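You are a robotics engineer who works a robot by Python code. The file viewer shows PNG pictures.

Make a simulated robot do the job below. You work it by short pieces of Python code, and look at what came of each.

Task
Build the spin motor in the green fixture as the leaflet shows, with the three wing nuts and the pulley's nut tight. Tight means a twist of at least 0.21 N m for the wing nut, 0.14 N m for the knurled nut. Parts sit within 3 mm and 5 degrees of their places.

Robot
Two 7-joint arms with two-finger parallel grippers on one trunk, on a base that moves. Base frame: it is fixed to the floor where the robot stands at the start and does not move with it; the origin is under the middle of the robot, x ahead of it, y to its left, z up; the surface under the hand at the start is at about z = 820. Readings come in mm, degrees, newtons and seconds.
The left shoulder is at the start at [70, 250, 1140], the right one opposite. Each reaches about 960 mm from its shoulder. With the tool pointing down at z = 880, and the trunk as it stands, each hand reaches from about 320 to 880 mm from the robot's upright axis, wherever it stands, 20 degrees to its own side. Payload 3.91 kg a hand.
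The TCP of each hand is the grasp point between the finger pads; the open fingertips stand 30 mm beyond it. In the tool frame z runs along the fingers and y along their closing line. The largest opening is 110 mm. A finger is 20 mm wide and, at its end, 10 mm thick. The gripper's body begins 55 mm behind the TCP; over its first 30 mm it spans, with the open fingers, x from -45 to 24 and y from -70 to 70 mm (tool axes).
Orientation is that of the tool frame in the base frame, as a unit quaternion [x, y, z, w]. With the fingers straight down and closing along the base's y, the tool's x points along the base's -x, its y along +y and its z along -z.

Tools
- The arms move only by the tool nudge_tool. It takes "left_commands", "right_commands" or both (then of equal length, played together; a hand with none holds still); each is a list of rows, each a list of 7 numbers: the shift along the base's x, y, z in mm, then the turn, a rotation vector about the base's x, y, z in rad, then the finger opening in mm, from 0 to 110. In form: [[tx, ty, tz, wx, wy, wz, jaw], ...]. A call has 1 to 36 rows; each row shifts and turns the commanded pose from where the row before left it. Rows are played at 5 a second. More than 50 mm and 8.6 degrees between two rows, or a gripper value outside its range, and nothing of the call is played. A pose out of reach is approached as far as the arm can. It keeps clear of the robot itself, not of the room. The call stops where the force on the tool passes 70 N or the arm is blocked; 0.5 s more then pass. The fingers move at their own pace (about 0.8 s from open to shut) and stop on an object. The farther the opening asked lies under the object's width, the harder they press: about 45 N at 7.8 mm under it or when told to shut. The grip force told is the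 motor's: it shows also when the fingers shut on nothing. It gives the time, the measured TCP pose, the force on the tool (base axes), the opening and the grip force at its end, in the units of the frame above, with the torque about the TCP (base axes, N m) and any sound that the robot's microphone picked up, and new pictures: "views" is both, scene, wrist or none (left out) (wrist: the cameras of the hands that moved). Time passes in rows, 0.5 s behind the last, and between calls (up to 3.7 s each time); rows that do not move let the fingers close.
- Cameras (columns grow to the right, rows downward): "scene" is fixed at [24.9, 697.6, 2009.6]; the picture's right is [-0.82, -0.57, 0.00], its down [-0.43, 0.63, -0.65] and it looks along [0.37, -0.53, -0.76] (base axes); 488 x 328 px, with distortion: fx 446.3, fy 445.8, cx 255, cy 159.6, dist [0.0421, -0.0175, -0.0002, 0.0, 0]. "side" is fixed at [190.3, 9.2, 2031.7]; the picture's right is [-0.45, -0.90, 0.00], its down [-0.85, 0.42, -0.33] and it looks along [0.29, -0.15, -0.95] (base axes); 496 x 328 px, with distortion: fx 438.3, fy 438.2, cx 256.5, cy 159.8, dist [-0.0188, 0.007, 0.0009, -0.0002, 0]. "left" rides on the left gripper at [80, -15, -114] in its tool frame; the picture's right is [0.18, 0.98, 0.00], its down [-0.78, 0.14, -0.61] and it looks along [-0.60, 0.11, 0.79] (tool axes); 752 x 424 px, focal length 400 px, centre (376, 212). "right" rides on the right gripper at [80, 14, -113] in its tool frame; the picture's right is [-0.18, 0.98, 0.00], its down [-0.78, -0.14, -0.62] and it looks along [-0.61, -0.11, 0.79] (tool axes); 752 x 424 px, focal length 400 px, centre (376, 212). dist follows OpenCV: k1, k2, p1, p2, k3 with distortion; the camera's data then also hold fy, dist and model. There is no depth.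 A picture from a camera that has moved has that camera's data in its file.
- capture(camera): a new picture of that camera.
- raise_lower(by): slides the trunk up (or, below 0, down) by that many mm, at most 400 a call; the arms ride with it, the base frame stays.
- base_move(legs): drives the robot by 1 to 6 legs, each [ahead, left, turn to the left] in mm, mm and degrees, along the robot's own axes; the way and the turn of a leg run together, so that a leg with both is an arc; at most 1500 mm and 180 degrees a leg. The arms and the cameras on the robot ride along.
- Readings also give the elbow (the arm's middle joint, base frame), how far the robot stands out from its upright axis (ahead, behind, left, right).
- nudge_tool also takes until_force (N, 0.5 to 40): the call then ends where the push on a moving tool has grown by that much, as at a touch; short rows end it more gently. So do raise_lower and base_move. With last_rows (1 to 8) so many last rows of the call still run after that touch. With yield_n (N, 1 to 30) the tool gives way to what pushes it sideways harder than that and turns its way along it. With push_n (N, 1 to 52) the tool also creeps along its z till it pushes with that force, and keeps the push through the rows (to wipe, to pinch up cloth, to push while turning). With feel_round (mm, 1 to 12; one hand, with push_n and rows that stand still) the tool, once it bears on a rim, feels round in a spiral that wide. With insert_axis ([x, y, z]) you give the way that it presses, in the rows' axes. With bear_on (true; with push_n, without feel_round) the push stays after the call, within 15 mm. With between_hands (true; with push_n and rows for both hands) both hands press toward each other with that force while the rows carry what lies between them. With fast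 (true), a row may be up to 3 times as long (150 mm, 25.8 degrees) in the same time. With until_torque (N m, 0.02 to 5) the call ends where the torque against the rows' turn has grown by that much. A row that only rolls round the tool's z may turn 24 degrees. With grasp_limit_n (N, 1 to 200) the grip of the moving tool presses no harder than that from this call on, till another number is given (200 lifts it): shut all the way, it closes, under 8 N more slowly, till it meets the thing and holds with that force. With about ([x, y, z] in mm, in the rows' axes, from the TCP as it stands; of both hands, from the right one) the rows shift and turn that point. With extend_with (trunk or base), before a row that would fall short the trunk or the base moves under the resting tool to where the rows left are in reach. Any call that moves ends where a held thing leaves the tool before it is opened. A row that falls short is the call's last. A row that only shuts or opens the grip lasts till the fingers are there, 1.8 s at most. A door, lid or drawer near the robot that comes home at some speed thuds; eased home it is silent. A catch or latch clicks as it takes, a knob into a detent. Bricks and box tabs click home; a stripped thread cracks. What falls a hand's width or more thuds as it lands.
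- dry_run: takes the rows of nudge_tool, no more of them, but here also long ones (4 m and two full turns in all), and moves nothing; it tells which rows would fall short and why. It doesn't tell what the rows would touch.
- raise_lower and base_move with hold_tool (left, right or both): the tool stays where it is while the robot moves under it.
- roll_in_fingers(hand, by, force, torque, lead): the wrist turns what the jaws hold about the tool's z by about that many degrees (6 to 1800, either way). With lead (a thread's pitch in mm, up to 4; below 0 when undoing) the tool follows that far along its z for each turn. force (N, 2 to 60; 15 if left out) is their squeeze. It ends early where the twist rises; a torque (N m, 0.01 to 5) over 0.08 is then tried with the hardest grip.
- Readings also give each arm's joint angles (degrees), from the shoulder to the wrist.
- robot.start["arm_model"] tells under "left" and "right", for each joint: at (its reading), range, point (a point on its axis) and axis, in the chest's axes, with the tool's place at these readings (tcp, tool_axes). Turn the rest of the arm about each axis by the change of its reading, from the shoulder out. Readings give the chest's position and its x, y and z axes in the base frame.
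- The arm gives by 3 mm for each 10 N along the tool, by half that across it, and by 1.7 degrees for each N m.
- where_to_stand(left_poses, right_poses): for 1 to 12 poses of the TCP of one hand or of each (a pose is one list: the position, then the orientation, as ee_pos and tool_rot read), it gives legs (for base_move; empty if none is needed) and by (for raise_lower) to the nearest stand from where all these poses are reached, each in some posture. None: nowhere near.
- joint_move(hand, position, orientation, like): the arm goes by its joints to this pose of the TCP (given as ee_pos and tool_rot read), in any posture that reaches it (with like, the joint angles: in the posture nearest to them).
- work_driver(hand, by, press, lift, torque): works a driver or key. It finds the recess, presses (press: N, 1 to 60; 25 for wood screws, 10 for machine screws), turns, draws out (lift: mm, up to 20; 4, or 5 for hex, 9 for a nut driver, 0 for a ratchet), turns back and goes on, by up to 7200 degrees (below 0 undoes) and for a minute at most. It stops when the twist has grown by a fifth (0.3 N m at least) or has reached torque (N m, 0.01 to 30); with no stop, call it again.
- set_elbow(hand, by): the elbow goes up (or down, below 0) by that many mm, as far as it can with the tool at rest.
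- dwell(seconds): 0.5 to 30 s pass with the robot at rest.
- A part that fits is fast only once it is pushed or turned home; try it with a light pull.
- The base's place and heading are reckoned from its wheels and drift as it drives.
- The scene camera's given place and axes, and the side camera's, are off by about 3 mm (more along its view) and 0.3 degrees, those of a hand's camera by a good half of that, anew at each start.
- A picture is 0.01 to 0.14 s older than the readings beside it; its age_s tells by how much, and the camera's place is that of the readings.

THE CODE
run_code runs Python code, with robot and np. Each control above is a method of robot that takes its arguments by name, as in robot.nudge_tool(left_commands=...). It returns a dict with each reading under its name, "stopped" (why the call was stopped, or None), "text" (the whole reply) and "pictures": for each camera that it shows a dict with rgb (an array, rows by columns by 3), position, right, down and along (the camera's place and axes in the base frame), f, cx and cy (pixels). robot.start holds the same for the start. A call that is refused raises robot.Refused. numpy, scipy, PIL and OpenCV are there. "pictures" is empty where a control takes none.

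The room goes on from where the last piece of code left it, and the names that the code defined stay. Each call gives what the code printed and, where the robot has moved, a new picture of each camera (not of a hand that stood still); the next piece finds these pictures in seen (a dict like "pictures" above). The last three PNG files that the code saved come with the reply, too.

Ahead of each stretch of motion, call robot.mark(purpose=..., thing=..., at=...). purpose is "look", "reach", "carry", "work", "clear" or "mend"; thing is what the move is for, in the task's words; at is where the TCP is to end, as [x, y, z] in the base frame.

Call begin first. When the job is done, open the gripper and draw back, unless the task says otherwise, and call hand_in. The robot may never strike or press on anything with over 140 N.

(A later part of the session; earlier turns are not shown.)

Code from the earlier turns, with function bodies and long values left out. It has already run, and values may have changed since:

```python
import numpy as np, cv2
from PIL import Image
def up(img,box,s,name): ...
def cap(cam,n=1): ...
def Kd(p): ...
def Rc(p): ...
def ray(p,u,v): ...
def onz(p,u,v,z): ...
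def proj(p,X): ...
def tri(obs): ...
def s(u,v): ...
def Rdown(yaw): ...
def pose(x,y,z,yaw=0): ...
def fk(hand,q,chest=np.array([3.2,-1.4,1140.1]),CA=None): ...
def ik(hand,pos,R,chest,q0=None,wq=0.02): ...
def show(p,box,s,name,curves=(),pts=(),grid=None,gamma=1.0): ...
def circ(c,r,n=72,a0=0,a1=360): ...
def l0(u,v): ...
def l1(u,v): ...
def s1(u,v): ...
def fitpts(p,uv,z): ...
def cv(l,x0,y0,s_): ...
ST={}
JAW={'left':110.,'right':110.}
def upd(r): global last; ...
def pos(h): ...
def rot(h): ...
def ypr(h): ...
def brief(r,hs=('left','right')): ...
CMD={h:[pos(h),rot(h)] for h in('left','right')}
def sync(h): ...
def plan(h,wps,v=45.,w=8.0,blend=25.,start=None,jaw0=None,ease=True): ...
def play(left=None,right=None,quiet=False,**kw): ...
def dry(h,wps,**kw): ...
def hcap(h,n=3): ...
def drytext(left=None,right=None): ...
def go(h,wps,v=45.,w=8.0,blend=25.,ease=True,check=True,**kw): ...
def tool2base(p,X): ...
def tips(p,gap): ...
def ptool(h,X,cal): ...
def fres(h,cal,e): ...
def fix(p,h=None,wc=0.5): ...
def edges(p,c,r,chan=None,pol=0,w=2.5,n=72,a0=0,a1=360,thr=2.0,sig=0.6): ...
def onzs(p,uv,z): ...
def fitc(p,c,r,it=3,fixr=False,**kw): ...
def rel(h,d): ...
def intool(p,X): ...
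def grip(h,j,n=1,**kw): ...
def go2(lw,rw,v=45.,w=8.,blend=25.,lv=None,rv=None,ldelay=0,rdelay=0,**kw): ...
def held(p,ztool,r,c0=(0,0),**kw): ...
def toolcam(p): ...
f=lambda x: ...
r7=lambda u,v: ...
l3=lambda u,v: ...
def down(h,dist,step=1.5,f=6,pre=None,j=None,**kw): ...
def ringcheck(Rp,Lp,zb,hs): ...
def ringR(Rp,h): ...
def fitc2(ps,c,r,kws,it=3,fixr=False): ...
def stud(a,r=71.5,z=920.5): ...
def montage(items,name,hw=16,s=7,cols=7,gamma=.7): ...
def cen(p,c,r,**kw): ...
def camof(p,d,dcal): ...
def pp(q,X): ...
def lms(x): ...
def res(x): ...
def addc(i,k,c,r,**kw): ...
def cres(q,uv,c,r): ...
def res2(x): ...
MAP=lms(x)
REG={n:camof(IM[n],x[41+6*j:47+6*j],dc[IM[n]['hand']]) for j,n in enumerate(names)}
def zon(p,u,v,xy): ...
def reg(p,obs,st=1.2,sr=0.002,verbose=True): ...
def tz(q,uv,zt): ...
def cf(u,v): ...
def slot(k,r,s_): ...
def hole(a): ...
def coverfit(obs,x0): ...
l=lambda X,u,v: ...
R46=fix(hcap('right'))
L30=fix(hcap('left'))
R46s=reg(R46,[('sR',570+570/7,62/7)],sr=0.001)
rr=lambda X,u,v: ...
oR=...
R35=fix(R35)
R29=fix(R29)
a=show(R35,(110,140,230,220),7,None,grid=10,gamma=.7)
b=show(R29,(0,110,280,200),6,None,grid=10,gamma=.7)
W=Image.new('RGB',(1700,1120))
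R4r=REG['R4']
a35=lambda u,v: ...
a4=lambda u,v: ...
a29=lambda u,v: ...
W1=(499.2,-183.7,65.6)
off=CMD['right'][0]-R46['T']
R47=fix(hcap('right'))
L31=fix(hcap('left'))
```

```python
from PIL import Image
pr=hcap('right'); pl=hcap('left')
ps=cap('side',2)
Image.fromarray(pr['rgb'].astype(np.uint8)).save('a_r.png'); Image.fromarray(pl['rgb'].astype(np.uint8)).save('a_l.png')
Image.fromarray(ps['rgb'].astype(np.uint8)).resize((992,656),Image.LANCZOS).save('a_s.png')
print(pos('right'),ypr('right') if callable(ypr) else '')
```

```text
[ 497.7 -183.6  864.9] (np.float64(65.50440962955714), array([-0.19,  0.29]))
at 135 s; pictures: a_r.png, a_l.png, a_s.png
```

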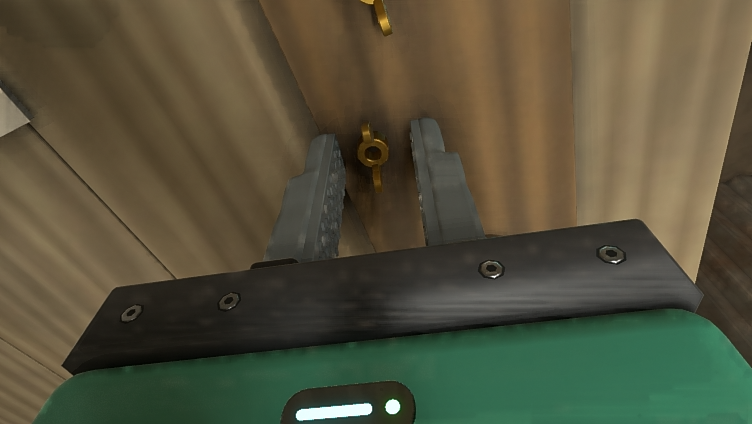

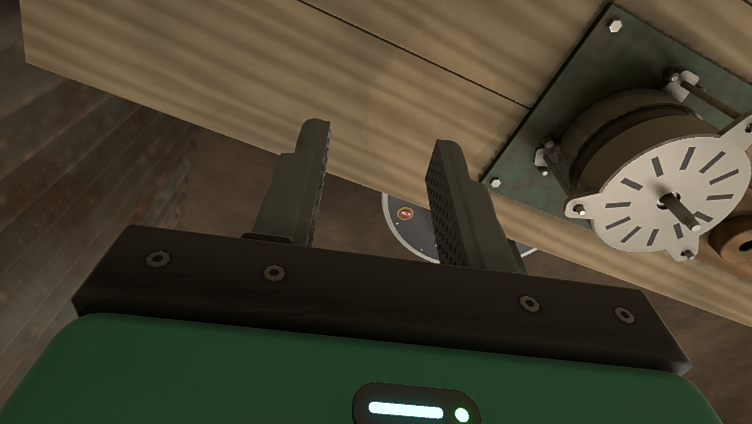

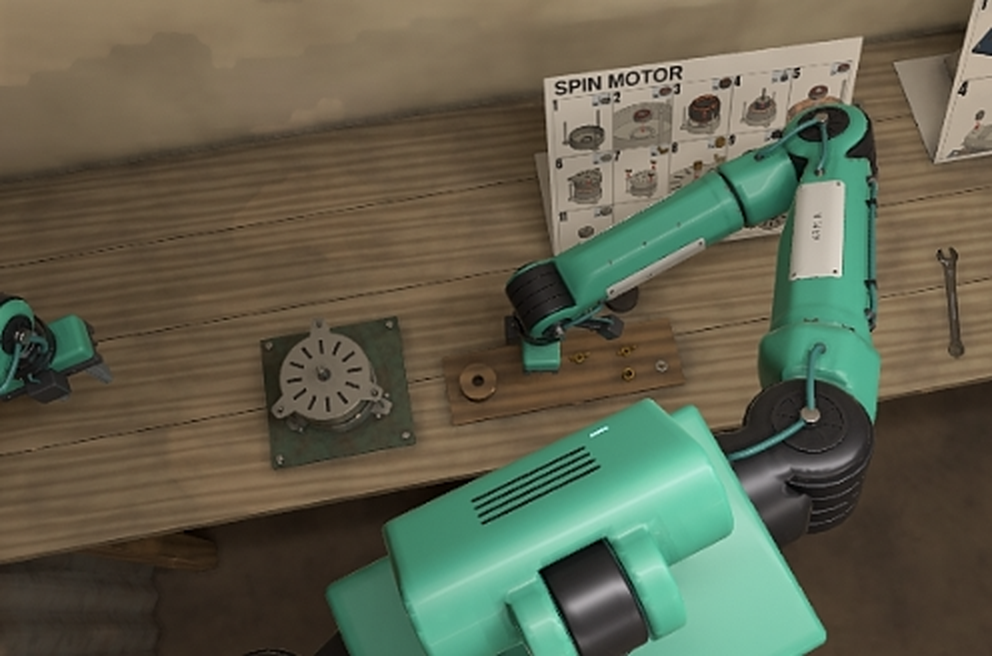

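```python
show(pr,(310,100,450,210),7,'z.png',grid=10)
q=toolcam(pr)
print(held(pr,27,6.35,c0=(-0.4,-1.3),chan=None) if False else '')
robot.mark(purpose='reach',thing='first wing nut',at=[499.5,-183.9,862.3])
tgt=CMD['right'][0]+np.array([1.0,-0.2,-1.8])
r=play(right=[[0.5,-0.1,-0.9,0,0,0,22],[0.5,-0.1,-0.9,0,0,0,16],[0,0,0,0,0,0,0]],grasp_limit_n=25)
R48=hcap('right'); show(R48,(310,100,450,210),7,'z2.png',grid=10)
```

```text
right: t=136.1 p=[ 499.4 -183.3  864. ] yaw=65.7 lean=[-0.44  0.26] F=[0.1 0.6 0.9] M=[ 0.04 -0.02  0.03] gap=12.0 grip=25.0 q=[  68.   43. -104.  127. -120.   78. -156.]
  >> right joints allow a turn about the tool's z of: [360.0, -30.0]
at 136 s; pictures: scene, right, side, z.png, z2.png
```

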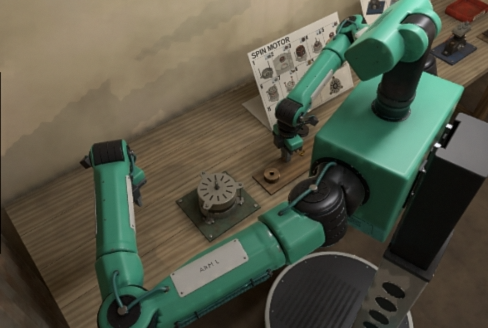

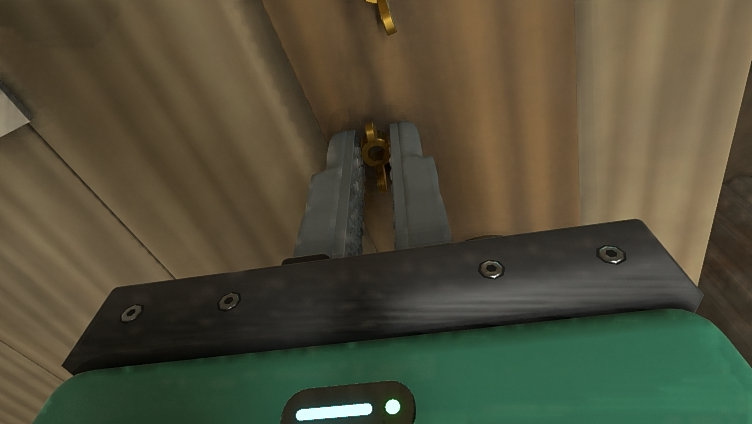

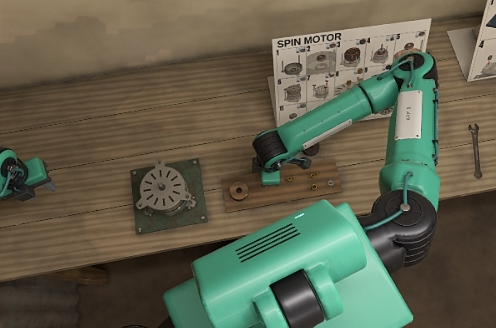

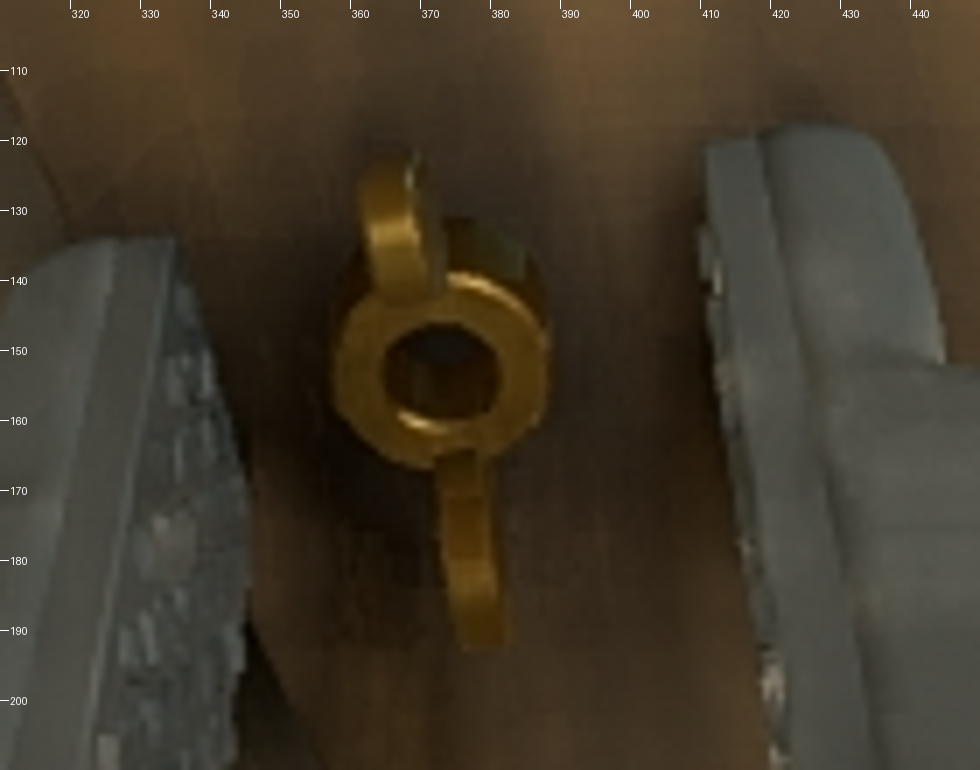

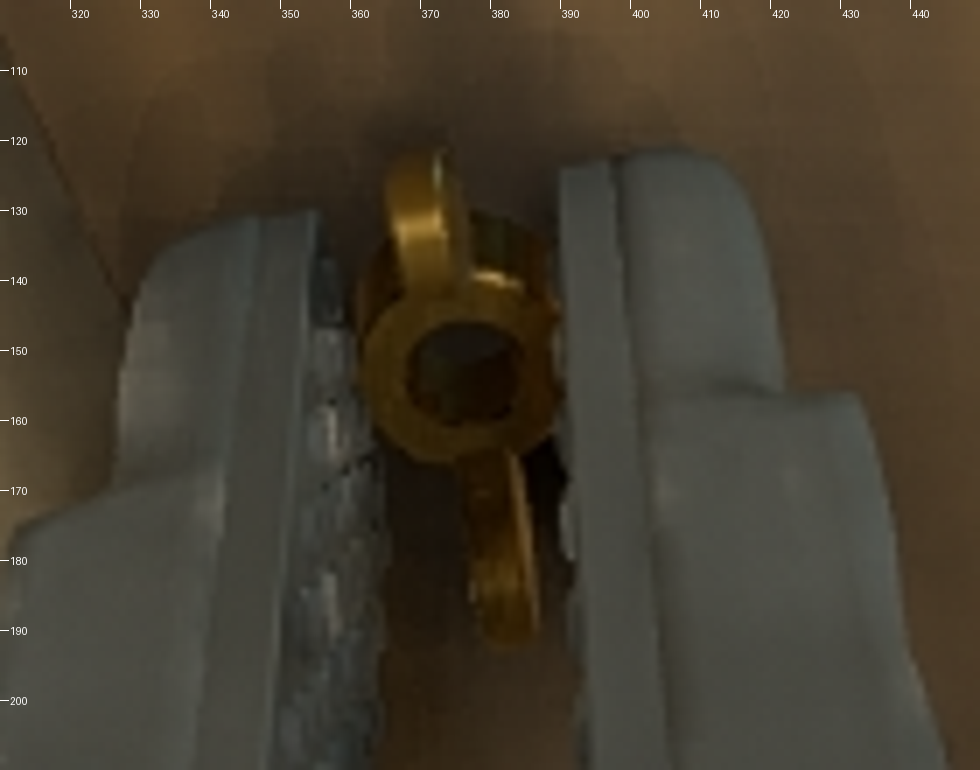

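```python
print([ (j['range']) for j in robot.start['arm_model']['right']['joints']] if 'joints' in robot.start['arm_model']['right'] else robot.start['arm_model']['right'])
q=toolcam(R48)
for zt in (25.5,26,26.5): print(zt,tz(q,[(376.3,153.2)],zt))
print(fix(R48)['T'])
sR=MAP['sR']+[0,-0.5,0]
robot.mark(purpose='carry',thing='first wing nut to its stud',at=[sR[0],sR[1],955])
p0=CMD['right'][0]
r=go('right',[([p0[0],p0[1],905],None,None),([505,-120,985],Rdown(72),None),([sR[0],sR[1]-15,990],Rdown(80),None),([sR[0],sR[1],982],Rdown(80),None)],v=40,blend=25)
R49=hcap('right'); L32=hcap('left')
f=fix(R49); print(f['T'])
show(f,(300,60,460,210),6,'z.png',grid=10,pts=[sR],curves=[circ(sR,3)])
show(fix(L32),(600,150,752,300),6,'z2.png',grid=10,pts=[sR],curves=[circ(sR,3)])
```

```text
{'at': [81.29, 67.41, -54.75, 119.57, -78.93, 115.16, -126.43], 'range': [[-66.0, 170.0], [-23.0, 147.0], [-147.0, 147.0], [2.0, 144.0], [-164.0, 164.0], [-115.0, 115.0], [-172.0, 172.0]], 'point': [[67.9, -173.6, -0.7], [67.9, -249.2, -0.6], [113.4, -360.0, -7.5], [236.4, -612.3, -14.2], [314.7, -539.0, 39.8], [449.6, -355.6, 147.0], [449.7, -355.7, 92.0]], 'axis': [[0.0, -1.0, 0.0007], [-0.1496, -0.0007, -0.9887], [0.3797, -0.9233, -0.0568], [-0.4047, -0.2211, 0.8873], [0.5361, 0.7287, 0.4261], [-0.8047, 0.5937, -0.0028], [0.0029, -0.0008, -1.0]], 'slides': [False, False, False, False, False, False, False], 'tcp': [450.1, -355.8, -43.0], 'tool_axes': [[-1.0, -0.0002, -0.0029], [-0.0002, 1.0, -0.0008], [0.0029, -0.0008, -1.0]]}
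25.5 [[ 0.48  0.09 25.5 ]]
26 [[ 0.2   0.04 26.  ]]
26.5 [[-0.08 -0.01 26.5 ]]
[ 499.48 -183.74  863.93]
right: t=138.7 p=[525.4  45.8 983.3] yaw=79.8 lean=[-0.16  0.01] F=[-0.1 -0.3 -0.3] M=[0.02 0.01 0.04] gap=11.9 grip=24.9 q=[  80.    8.  -94.  110. -101.   88. -157.]
  >> right joints allow a turn about the tool's z of: [340.0, -10.0]
[525.91  45.81 982.89]
at 139 s; pictures: scene, right, side, z.png, z2.png
```

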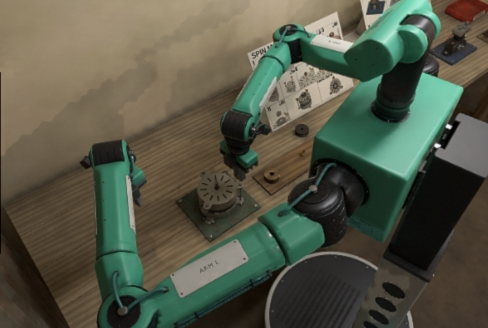

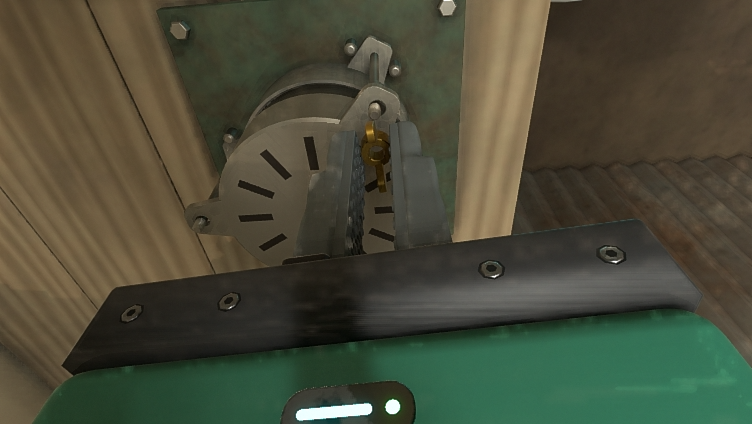

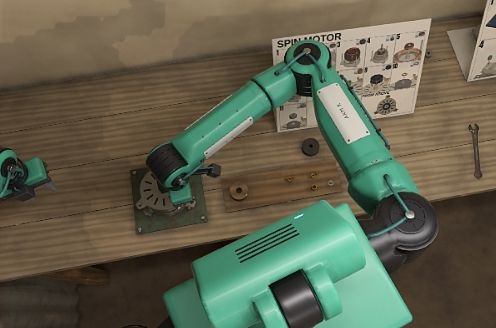

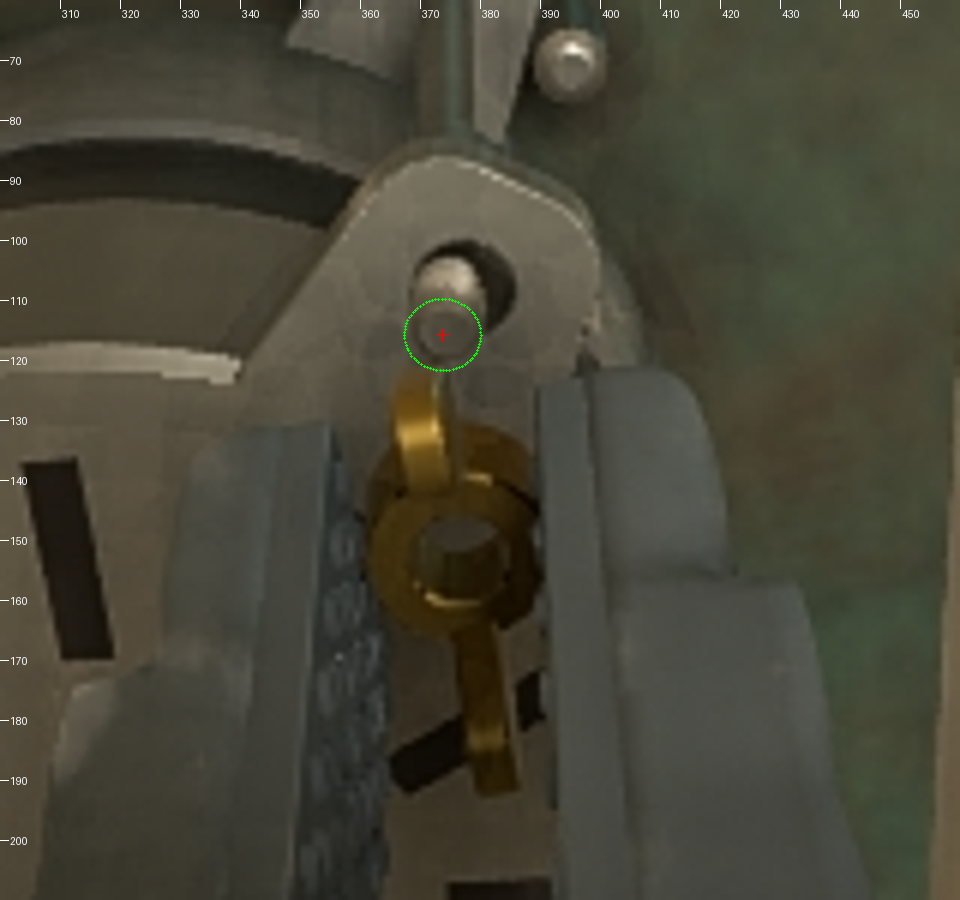

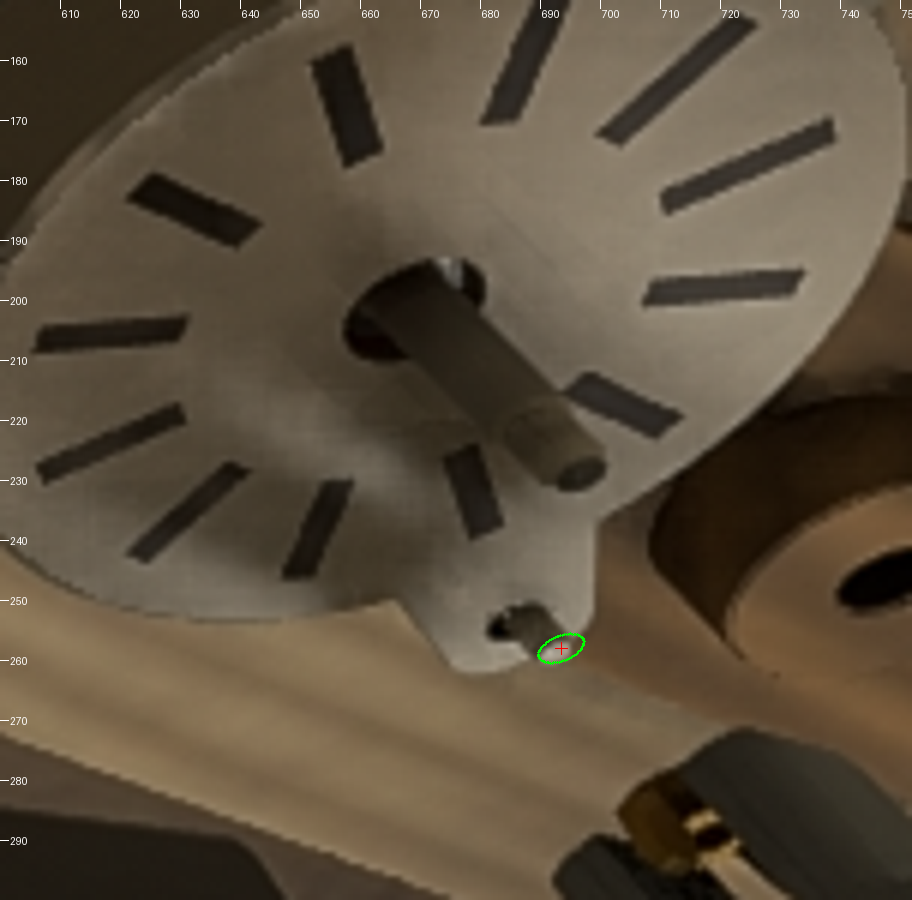

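```python
f=fix(R49); q=toolcam(R49)
c,r_,e,n=fitc(f,[526.5,45.3,921.6],2.3,w=1.0)
print(c,r_,e,n, intool(f,c))
print('manual',intool(f,onz(f,374.3,115.5,921.6)), onz(f,374.3,115.5,921.6))
print('nut',tz(q,[(376.6,153.0)],26))
print('cmd',CMD['right'][0],'T',f['T'])
show(f,(350,90,400,170),12,'z.png',grid=10,curves=[circ(c,r_),circ(f['T']+f['RT'].apply([0,0,26.2]),6.35),circ(f['T']+f['RT'].apply([0,0,26.2]),3.3),circ(f['T']+f['RT'].apply([0,0,34.2]),3.3)],gamma=0.7)
fl=fix(L32)
show(fl,(670,235,750,315),11,'z2.png',grid=10,curves=[circ(c,3),circ(c-[0,0,6.6],3),circ(f['T']+f['RT'].apply([0,0,26.2]),6.35),circ(f['T']+f['RT'].apply([0,0,34.2]),6.35)],gamma=0.7)
```

```text
[526.26  45.63 921.6 ] 2.13 0.21 65 [ 0.12 -0.59 61.29]
manual [ 0.5  -0.87 61.29] [526.47  45.2  921.6 ]
nut [[ 0.27  0.18 26.  ]]
cmd [526.76  45.31 982.  ] T [525.91  45.81 982.89]
at 139 s; pictures: z.png, z2.png
```

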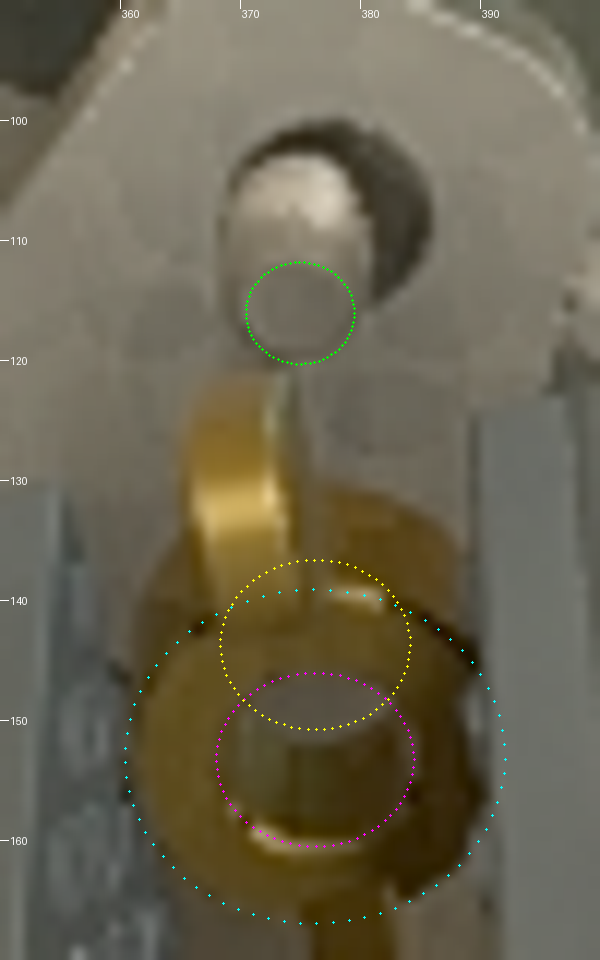

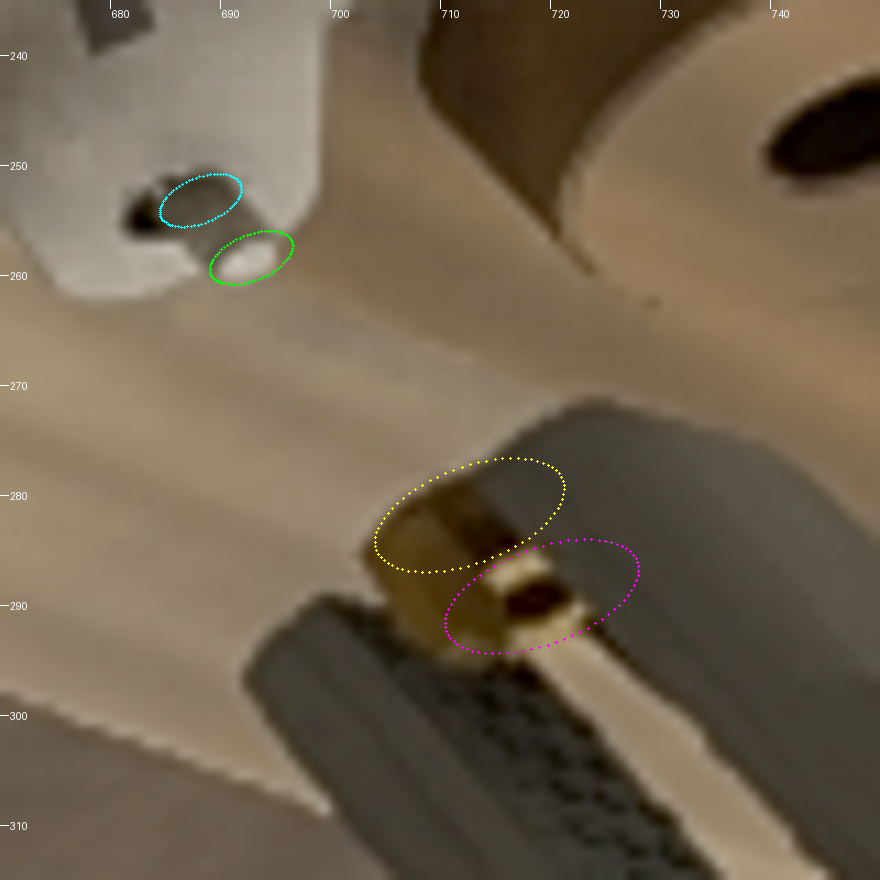

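```python
rows=[[0.4,-0.2,-7,0,0,0,0],[0.4,-0.2,-8,0,0,0,0],[0,0,-5,0,0,0,0],[0,0,-3,0,0,0,0]]+[[0,0,-1,0,0,0,0]]*8
r=play(right=rows,until_force=3)
R50=hcap('right'); L33=hcap('left')
f=fix(R50); fl=fix(L33); print(f['T'])
show(f,(330,90,430,200),8,'z.png',grid=10,gamma=0.7)
show(fl,(665,225,745,305),11,'z2.png',grid=10,curves=[circ(c-[0,0,6.6],3),circ(f['T']+f['RT'].apply([0,0,34.2]),6.35)],gamma=0.7)
```

```text
right: t=142.1 p=[526.8  45.  951.2] yaw=79.8 lean=[-0.32  0.03] F=[-0.3 -2.2 -0.3] M=[-0.08  0.03 -0.02] gap=11.9 grip=24.9 q=[  78.    8.  -97.  109. -104.   86. -157.]
  >> right joints allow a turn about the tool's z of: [340.0, -10.0] | stopped in row 12 (right hand): the force on the tool changed by as much as was asked; the commanded pose now lies on the row's line, as far along as the tool got
  STOPPED: stopped in row 12 (right hand): the force on the tool changed by as much as was asked; the commanded pose now lies on the row's line, as far along as the tool got
[526.04  44.55 951.59]
at 142 s; pictures: scene, right, side, z.png, z2.png
```

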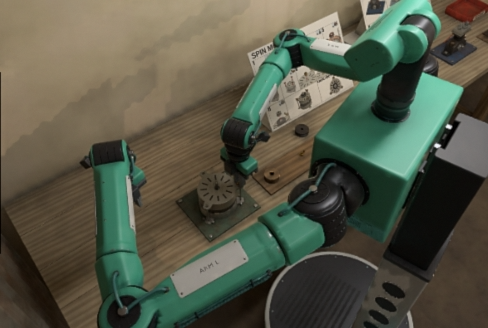

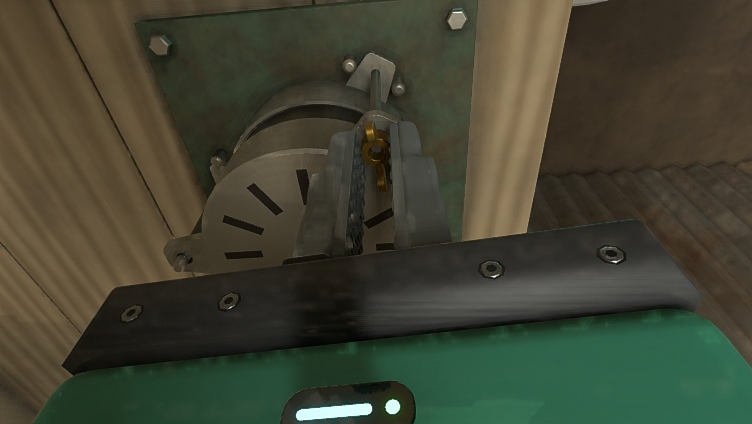

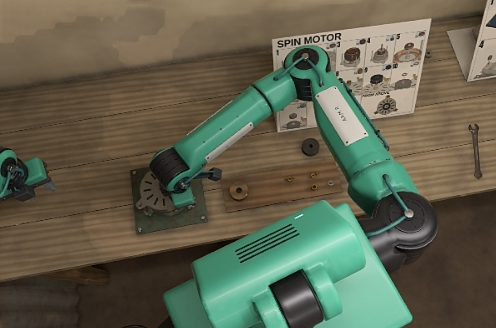

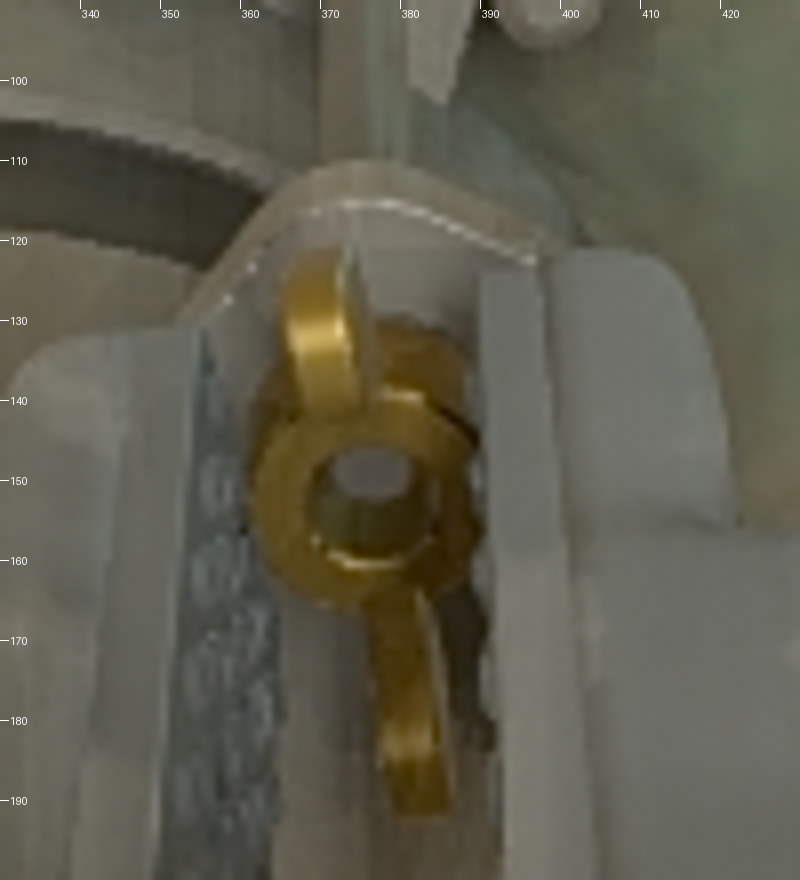

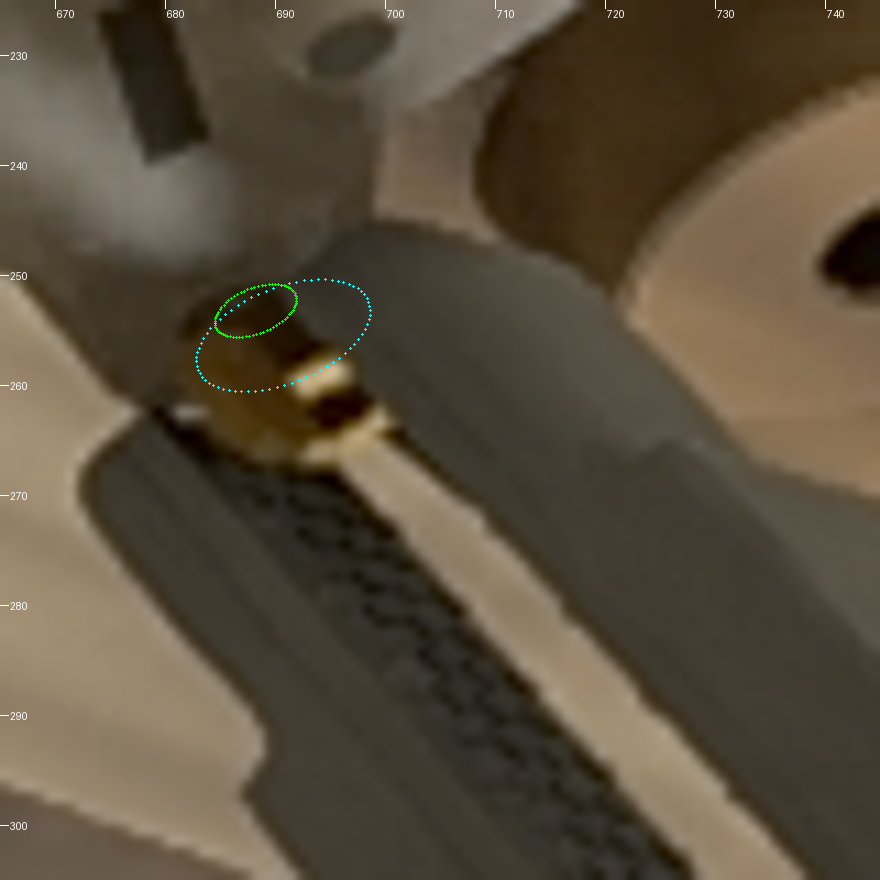

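```python
def roll(h,deg,step=20,j=None,dz=0,pre=None,**kw):
    """deg>0: clockwise from above"""
    j=JAW[h] if j is None else j
    n=int(np.ceil(abs(deg)/step)); a=-np.radians(deg)/n
    rows=[[0,0,dz/n,0,0,a,j] for i in range(n)]
    if pre is not None: rows=[list(pre)+[0,0,0,j]]+rows
    return rows
robot.mark(purpose='work',thing='screw the first wing nut down',at=[526.6,44.8,949])
r=play(right=roll('right',320,20,pre=[0,-0.5,0]),push_n=3,until_torque=0.12)
R51=hcap('right'); L34=hcap('left')
f=fix(R51); fl=fix(L34); print(f['T'])
show(f,(330,90,430,200),8,'z.png',grid=10,gamma=0.7)
show(fl,(665,225,745,305),11,'z2.png',grid=10,curves=[circ(c-[0,0,6.6],3),circ(f['T']+f['RT'].apply([0,0,34.2]),6.35)],gamma=0.7)
```

```text
right: t=146.0 p=[526.4  45.4 950.6] yaw=119.9 lean=[-0.47 -0.13] F=[-1.9 -0.1  2. ] M=[0.08 0.02 0.03] gap=11.9 grip=25.0 q=[  47.    4.  -68.  109. -129.  116.  147.]
  >> right joints allow a turn about the tool's z of: [20.0, -330.0]
[526.41  45.28 950.87]
at 146 s; pictures: scene, right, side, z.png, z2.png
```

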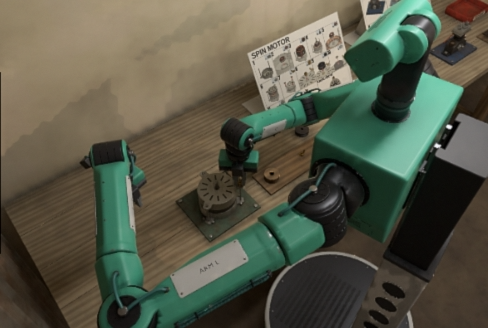

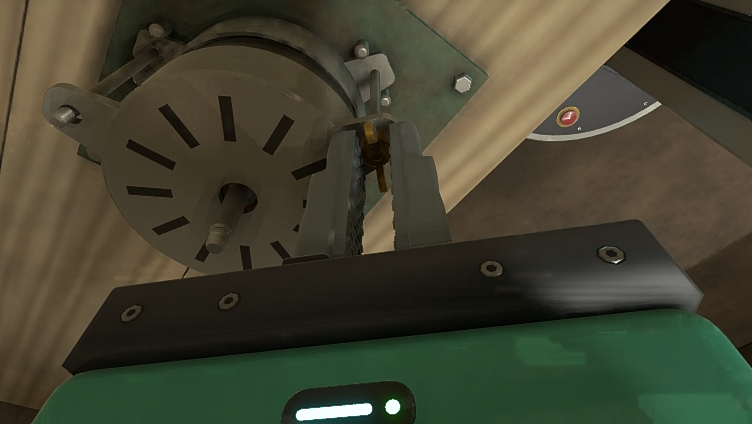

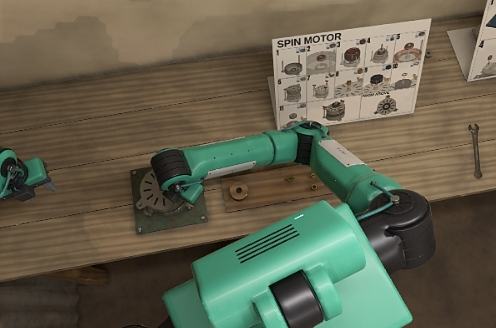

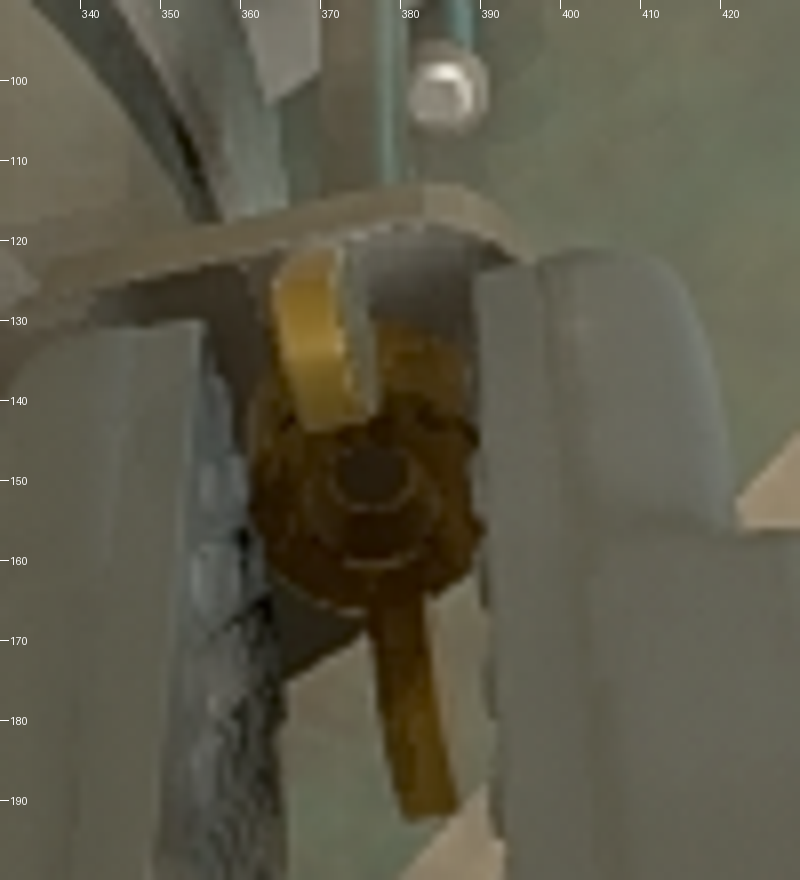

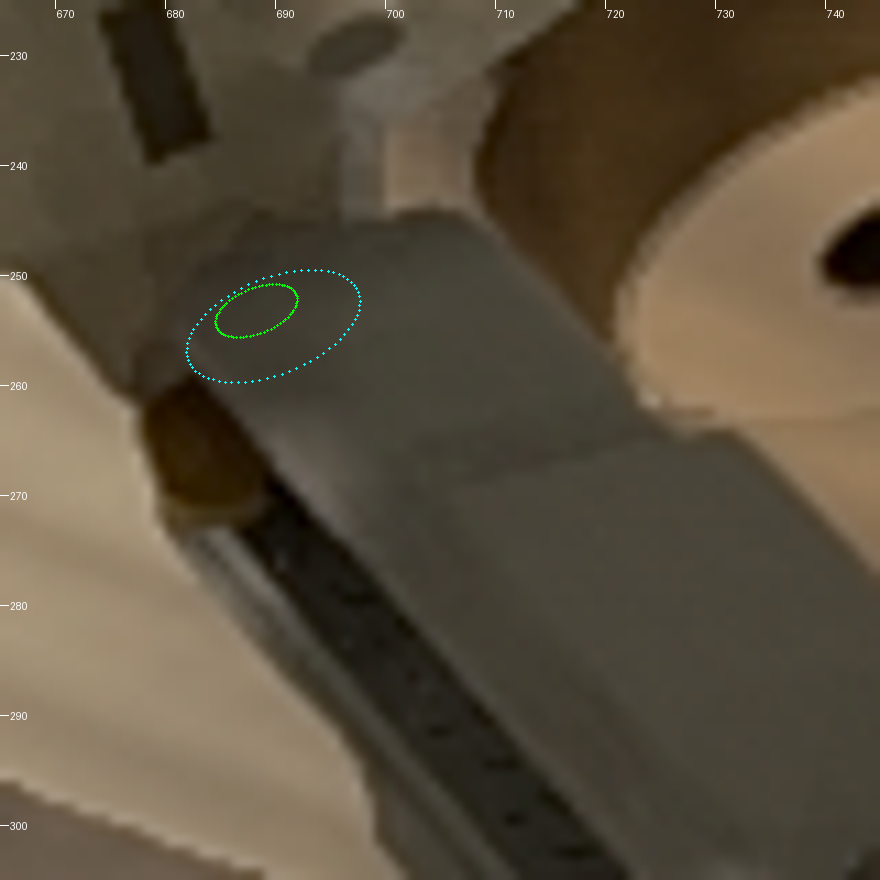

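```python
print(ST['right_elbow'],ST['chest position'])
print(drytext(right=roll('right',-180,22.5,j=40)+roll('right',180,22.5,j=0)))
print(r['text'])
```

```text
[491.7, -290.7, 987.1] [128.6, -33.9, 1258.4]
every row is in reach
time_s: 146.0
left_ee_pos: [654.8, 345.1, 1057.8]
left_tool_rot: [1.0, -0.019, -0.001, 0.002]
left_ft_force: [-0.1, 0.5, -0.1]
left_moment: [0.01, -0.01, 0.01]
left_finger_gap: 41.7
left_grip_force: 0.0
left_joint angles: [74.1, 66.9, -71.8, 109.8, -94.6, 95.4, 39.7]
left_elbow: [363.9, 575.0, 1218.6]
right_ee_pos: [526.4, 45.4, 950.6]
right_tool_rot: [0.866, -0.501, -0.003, 0.003]
right_ft_force: [-1.9, -0.1, 2.0]
right_moment: [0.08, 0.02, 0.03]
right_finger_gap: 11.9
right_grip_force: 25.0
right_joint angles: [46.7, 3.5, -67.8, 108.8, -129.3, 116.4, 147.0]
right_elbow: [491.7, -290.7, 987.1]
right joints allow a turn about the tool's z of: [20.0, -330.0]
trunk travel left (down, up): [-692.0, 248.0]
robot x, y, heading: [122.3, -33.8, 0.3]
stands out: [637.0, 290.0, 690.0, 332.0]
chest position: [128.6, -33.9, 1258.4]
chest axes: [[1.0, -0.001, -0.0014], [0.001, 1.0, -0.0009], [0.0014, 0.0009, 1.0]]
at 146 s; pictures: scene, side
```

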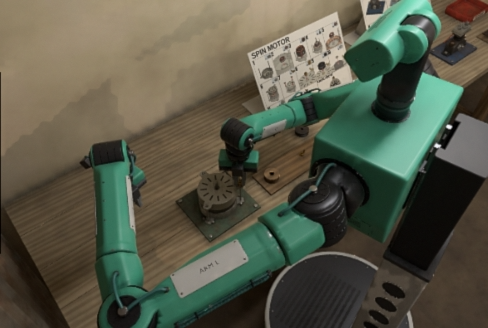

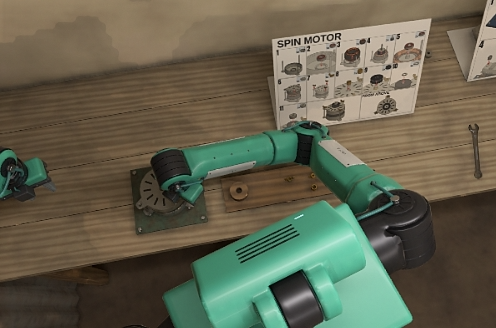

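```python
def stroke(h,back=180,fwd=180,step=15,jo=37,up=0,dz=-0.5,xy=(0,0)):
    rows=[[xy[0],xy[1],up,0,0,0,jo]] if (up or any(xy)) else []
    rows+=[[0,0,0,0,0,0,jo]]
    rows+=roll(h,-back,23,j=jo)
    rows+=[[0,0,dz,0,0,0,22],[0,0,0,0,0,0,0]]
    rows+=roll(h,fwd,step,j=0)
    return rows
def look(name='z.png'):
    p=hcap('right'); l=hcap('left'); f=fix(p); fl=fix(l); print('T',f['T'])
    show(f,(320,90,440,200),7,'z.png',grid=10,gamma=0.7)
    show(fl,(560,100,752,300),5,'z2.png',grid=20,gamma=0.8)
    return p,l
r=play(right=stroke('right',180,180,15,up=0.5,dz=-0.5),until_torque=0.1,grasp_limit_n=18)
R52,L35=look()
```

```text
right: t=153.0 p=[526.4  44.9 950.4] yaw=119.5 lean=[-0.47 -0.12] F=[-1.4 -0.9 -0.8] M=[0.   0.   0.02] gap=11.5 grip=17.9 q=[  63.    8.  -83.  109. -114.  101.  157.]
  >> right joints allow a turn about the tool's z of: [20.0, -330.0]
T [526.9   44.75 950.08]
at 153 s; pictures: scene, side, z.png, z2.png
```

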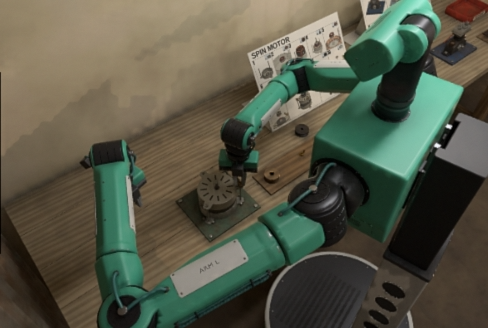

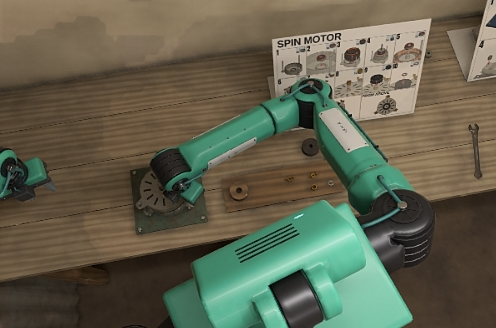

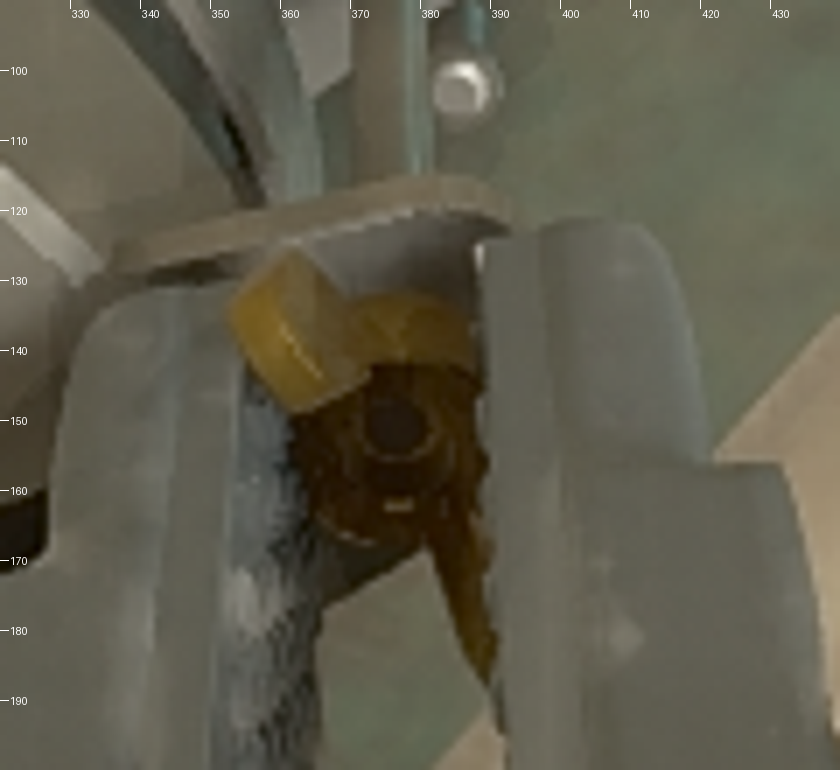

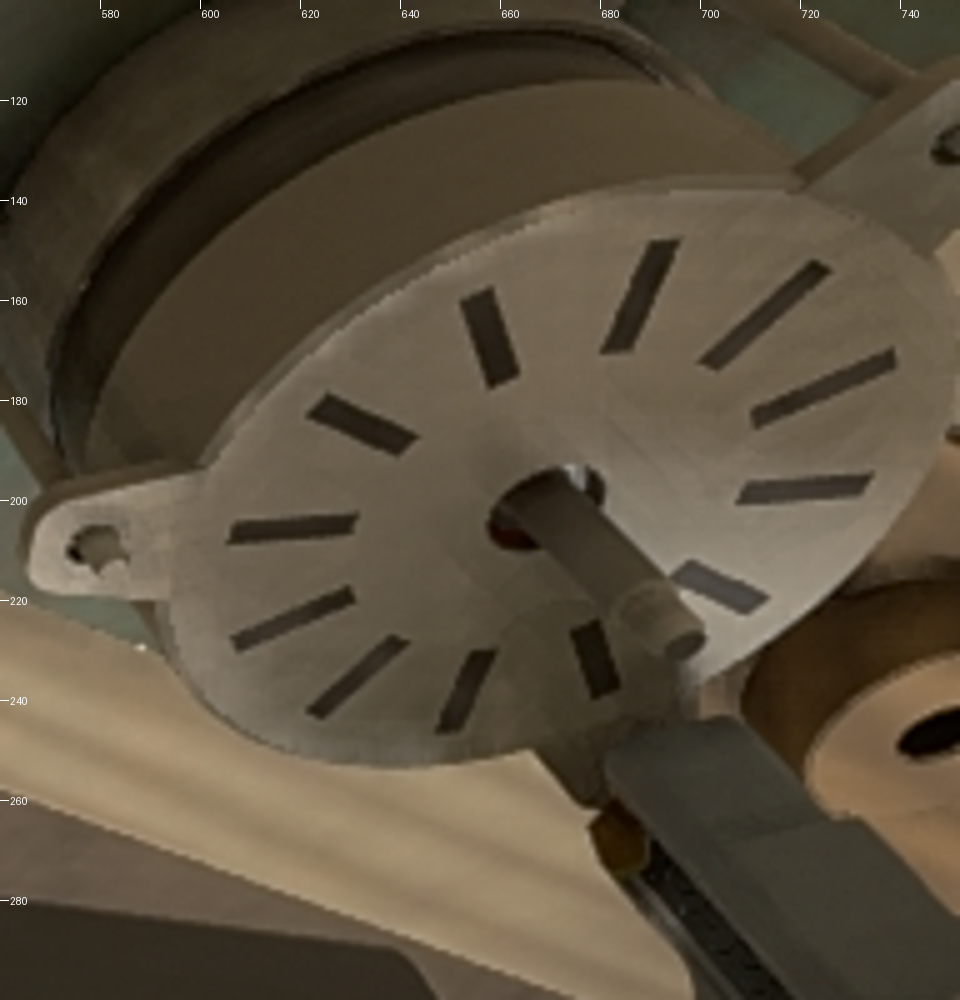

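```python
r=play(right=stroke('right',205,195,15,up=0,dz=-0.4),until_torque=0.1)
R53,L36=look()
```

```text
right: t=160.5 p=[528.   45.9 950.1] yaw=129.7 lean=[-0.4  -0.32] F=[-2.6 -0.5 -0.2] M=[-0.01  0.   -0.01] gap=12.0 grip=16.6 q=[  65.    8.  -85.  109. -113.  100.  148.]
  >> right joints allow a turn about the tool's z of: [30.0, -320.0]
T [527.29  45.66 950.06]
at 161 s; pictures: scene, right, side, z.png, z2.png
```

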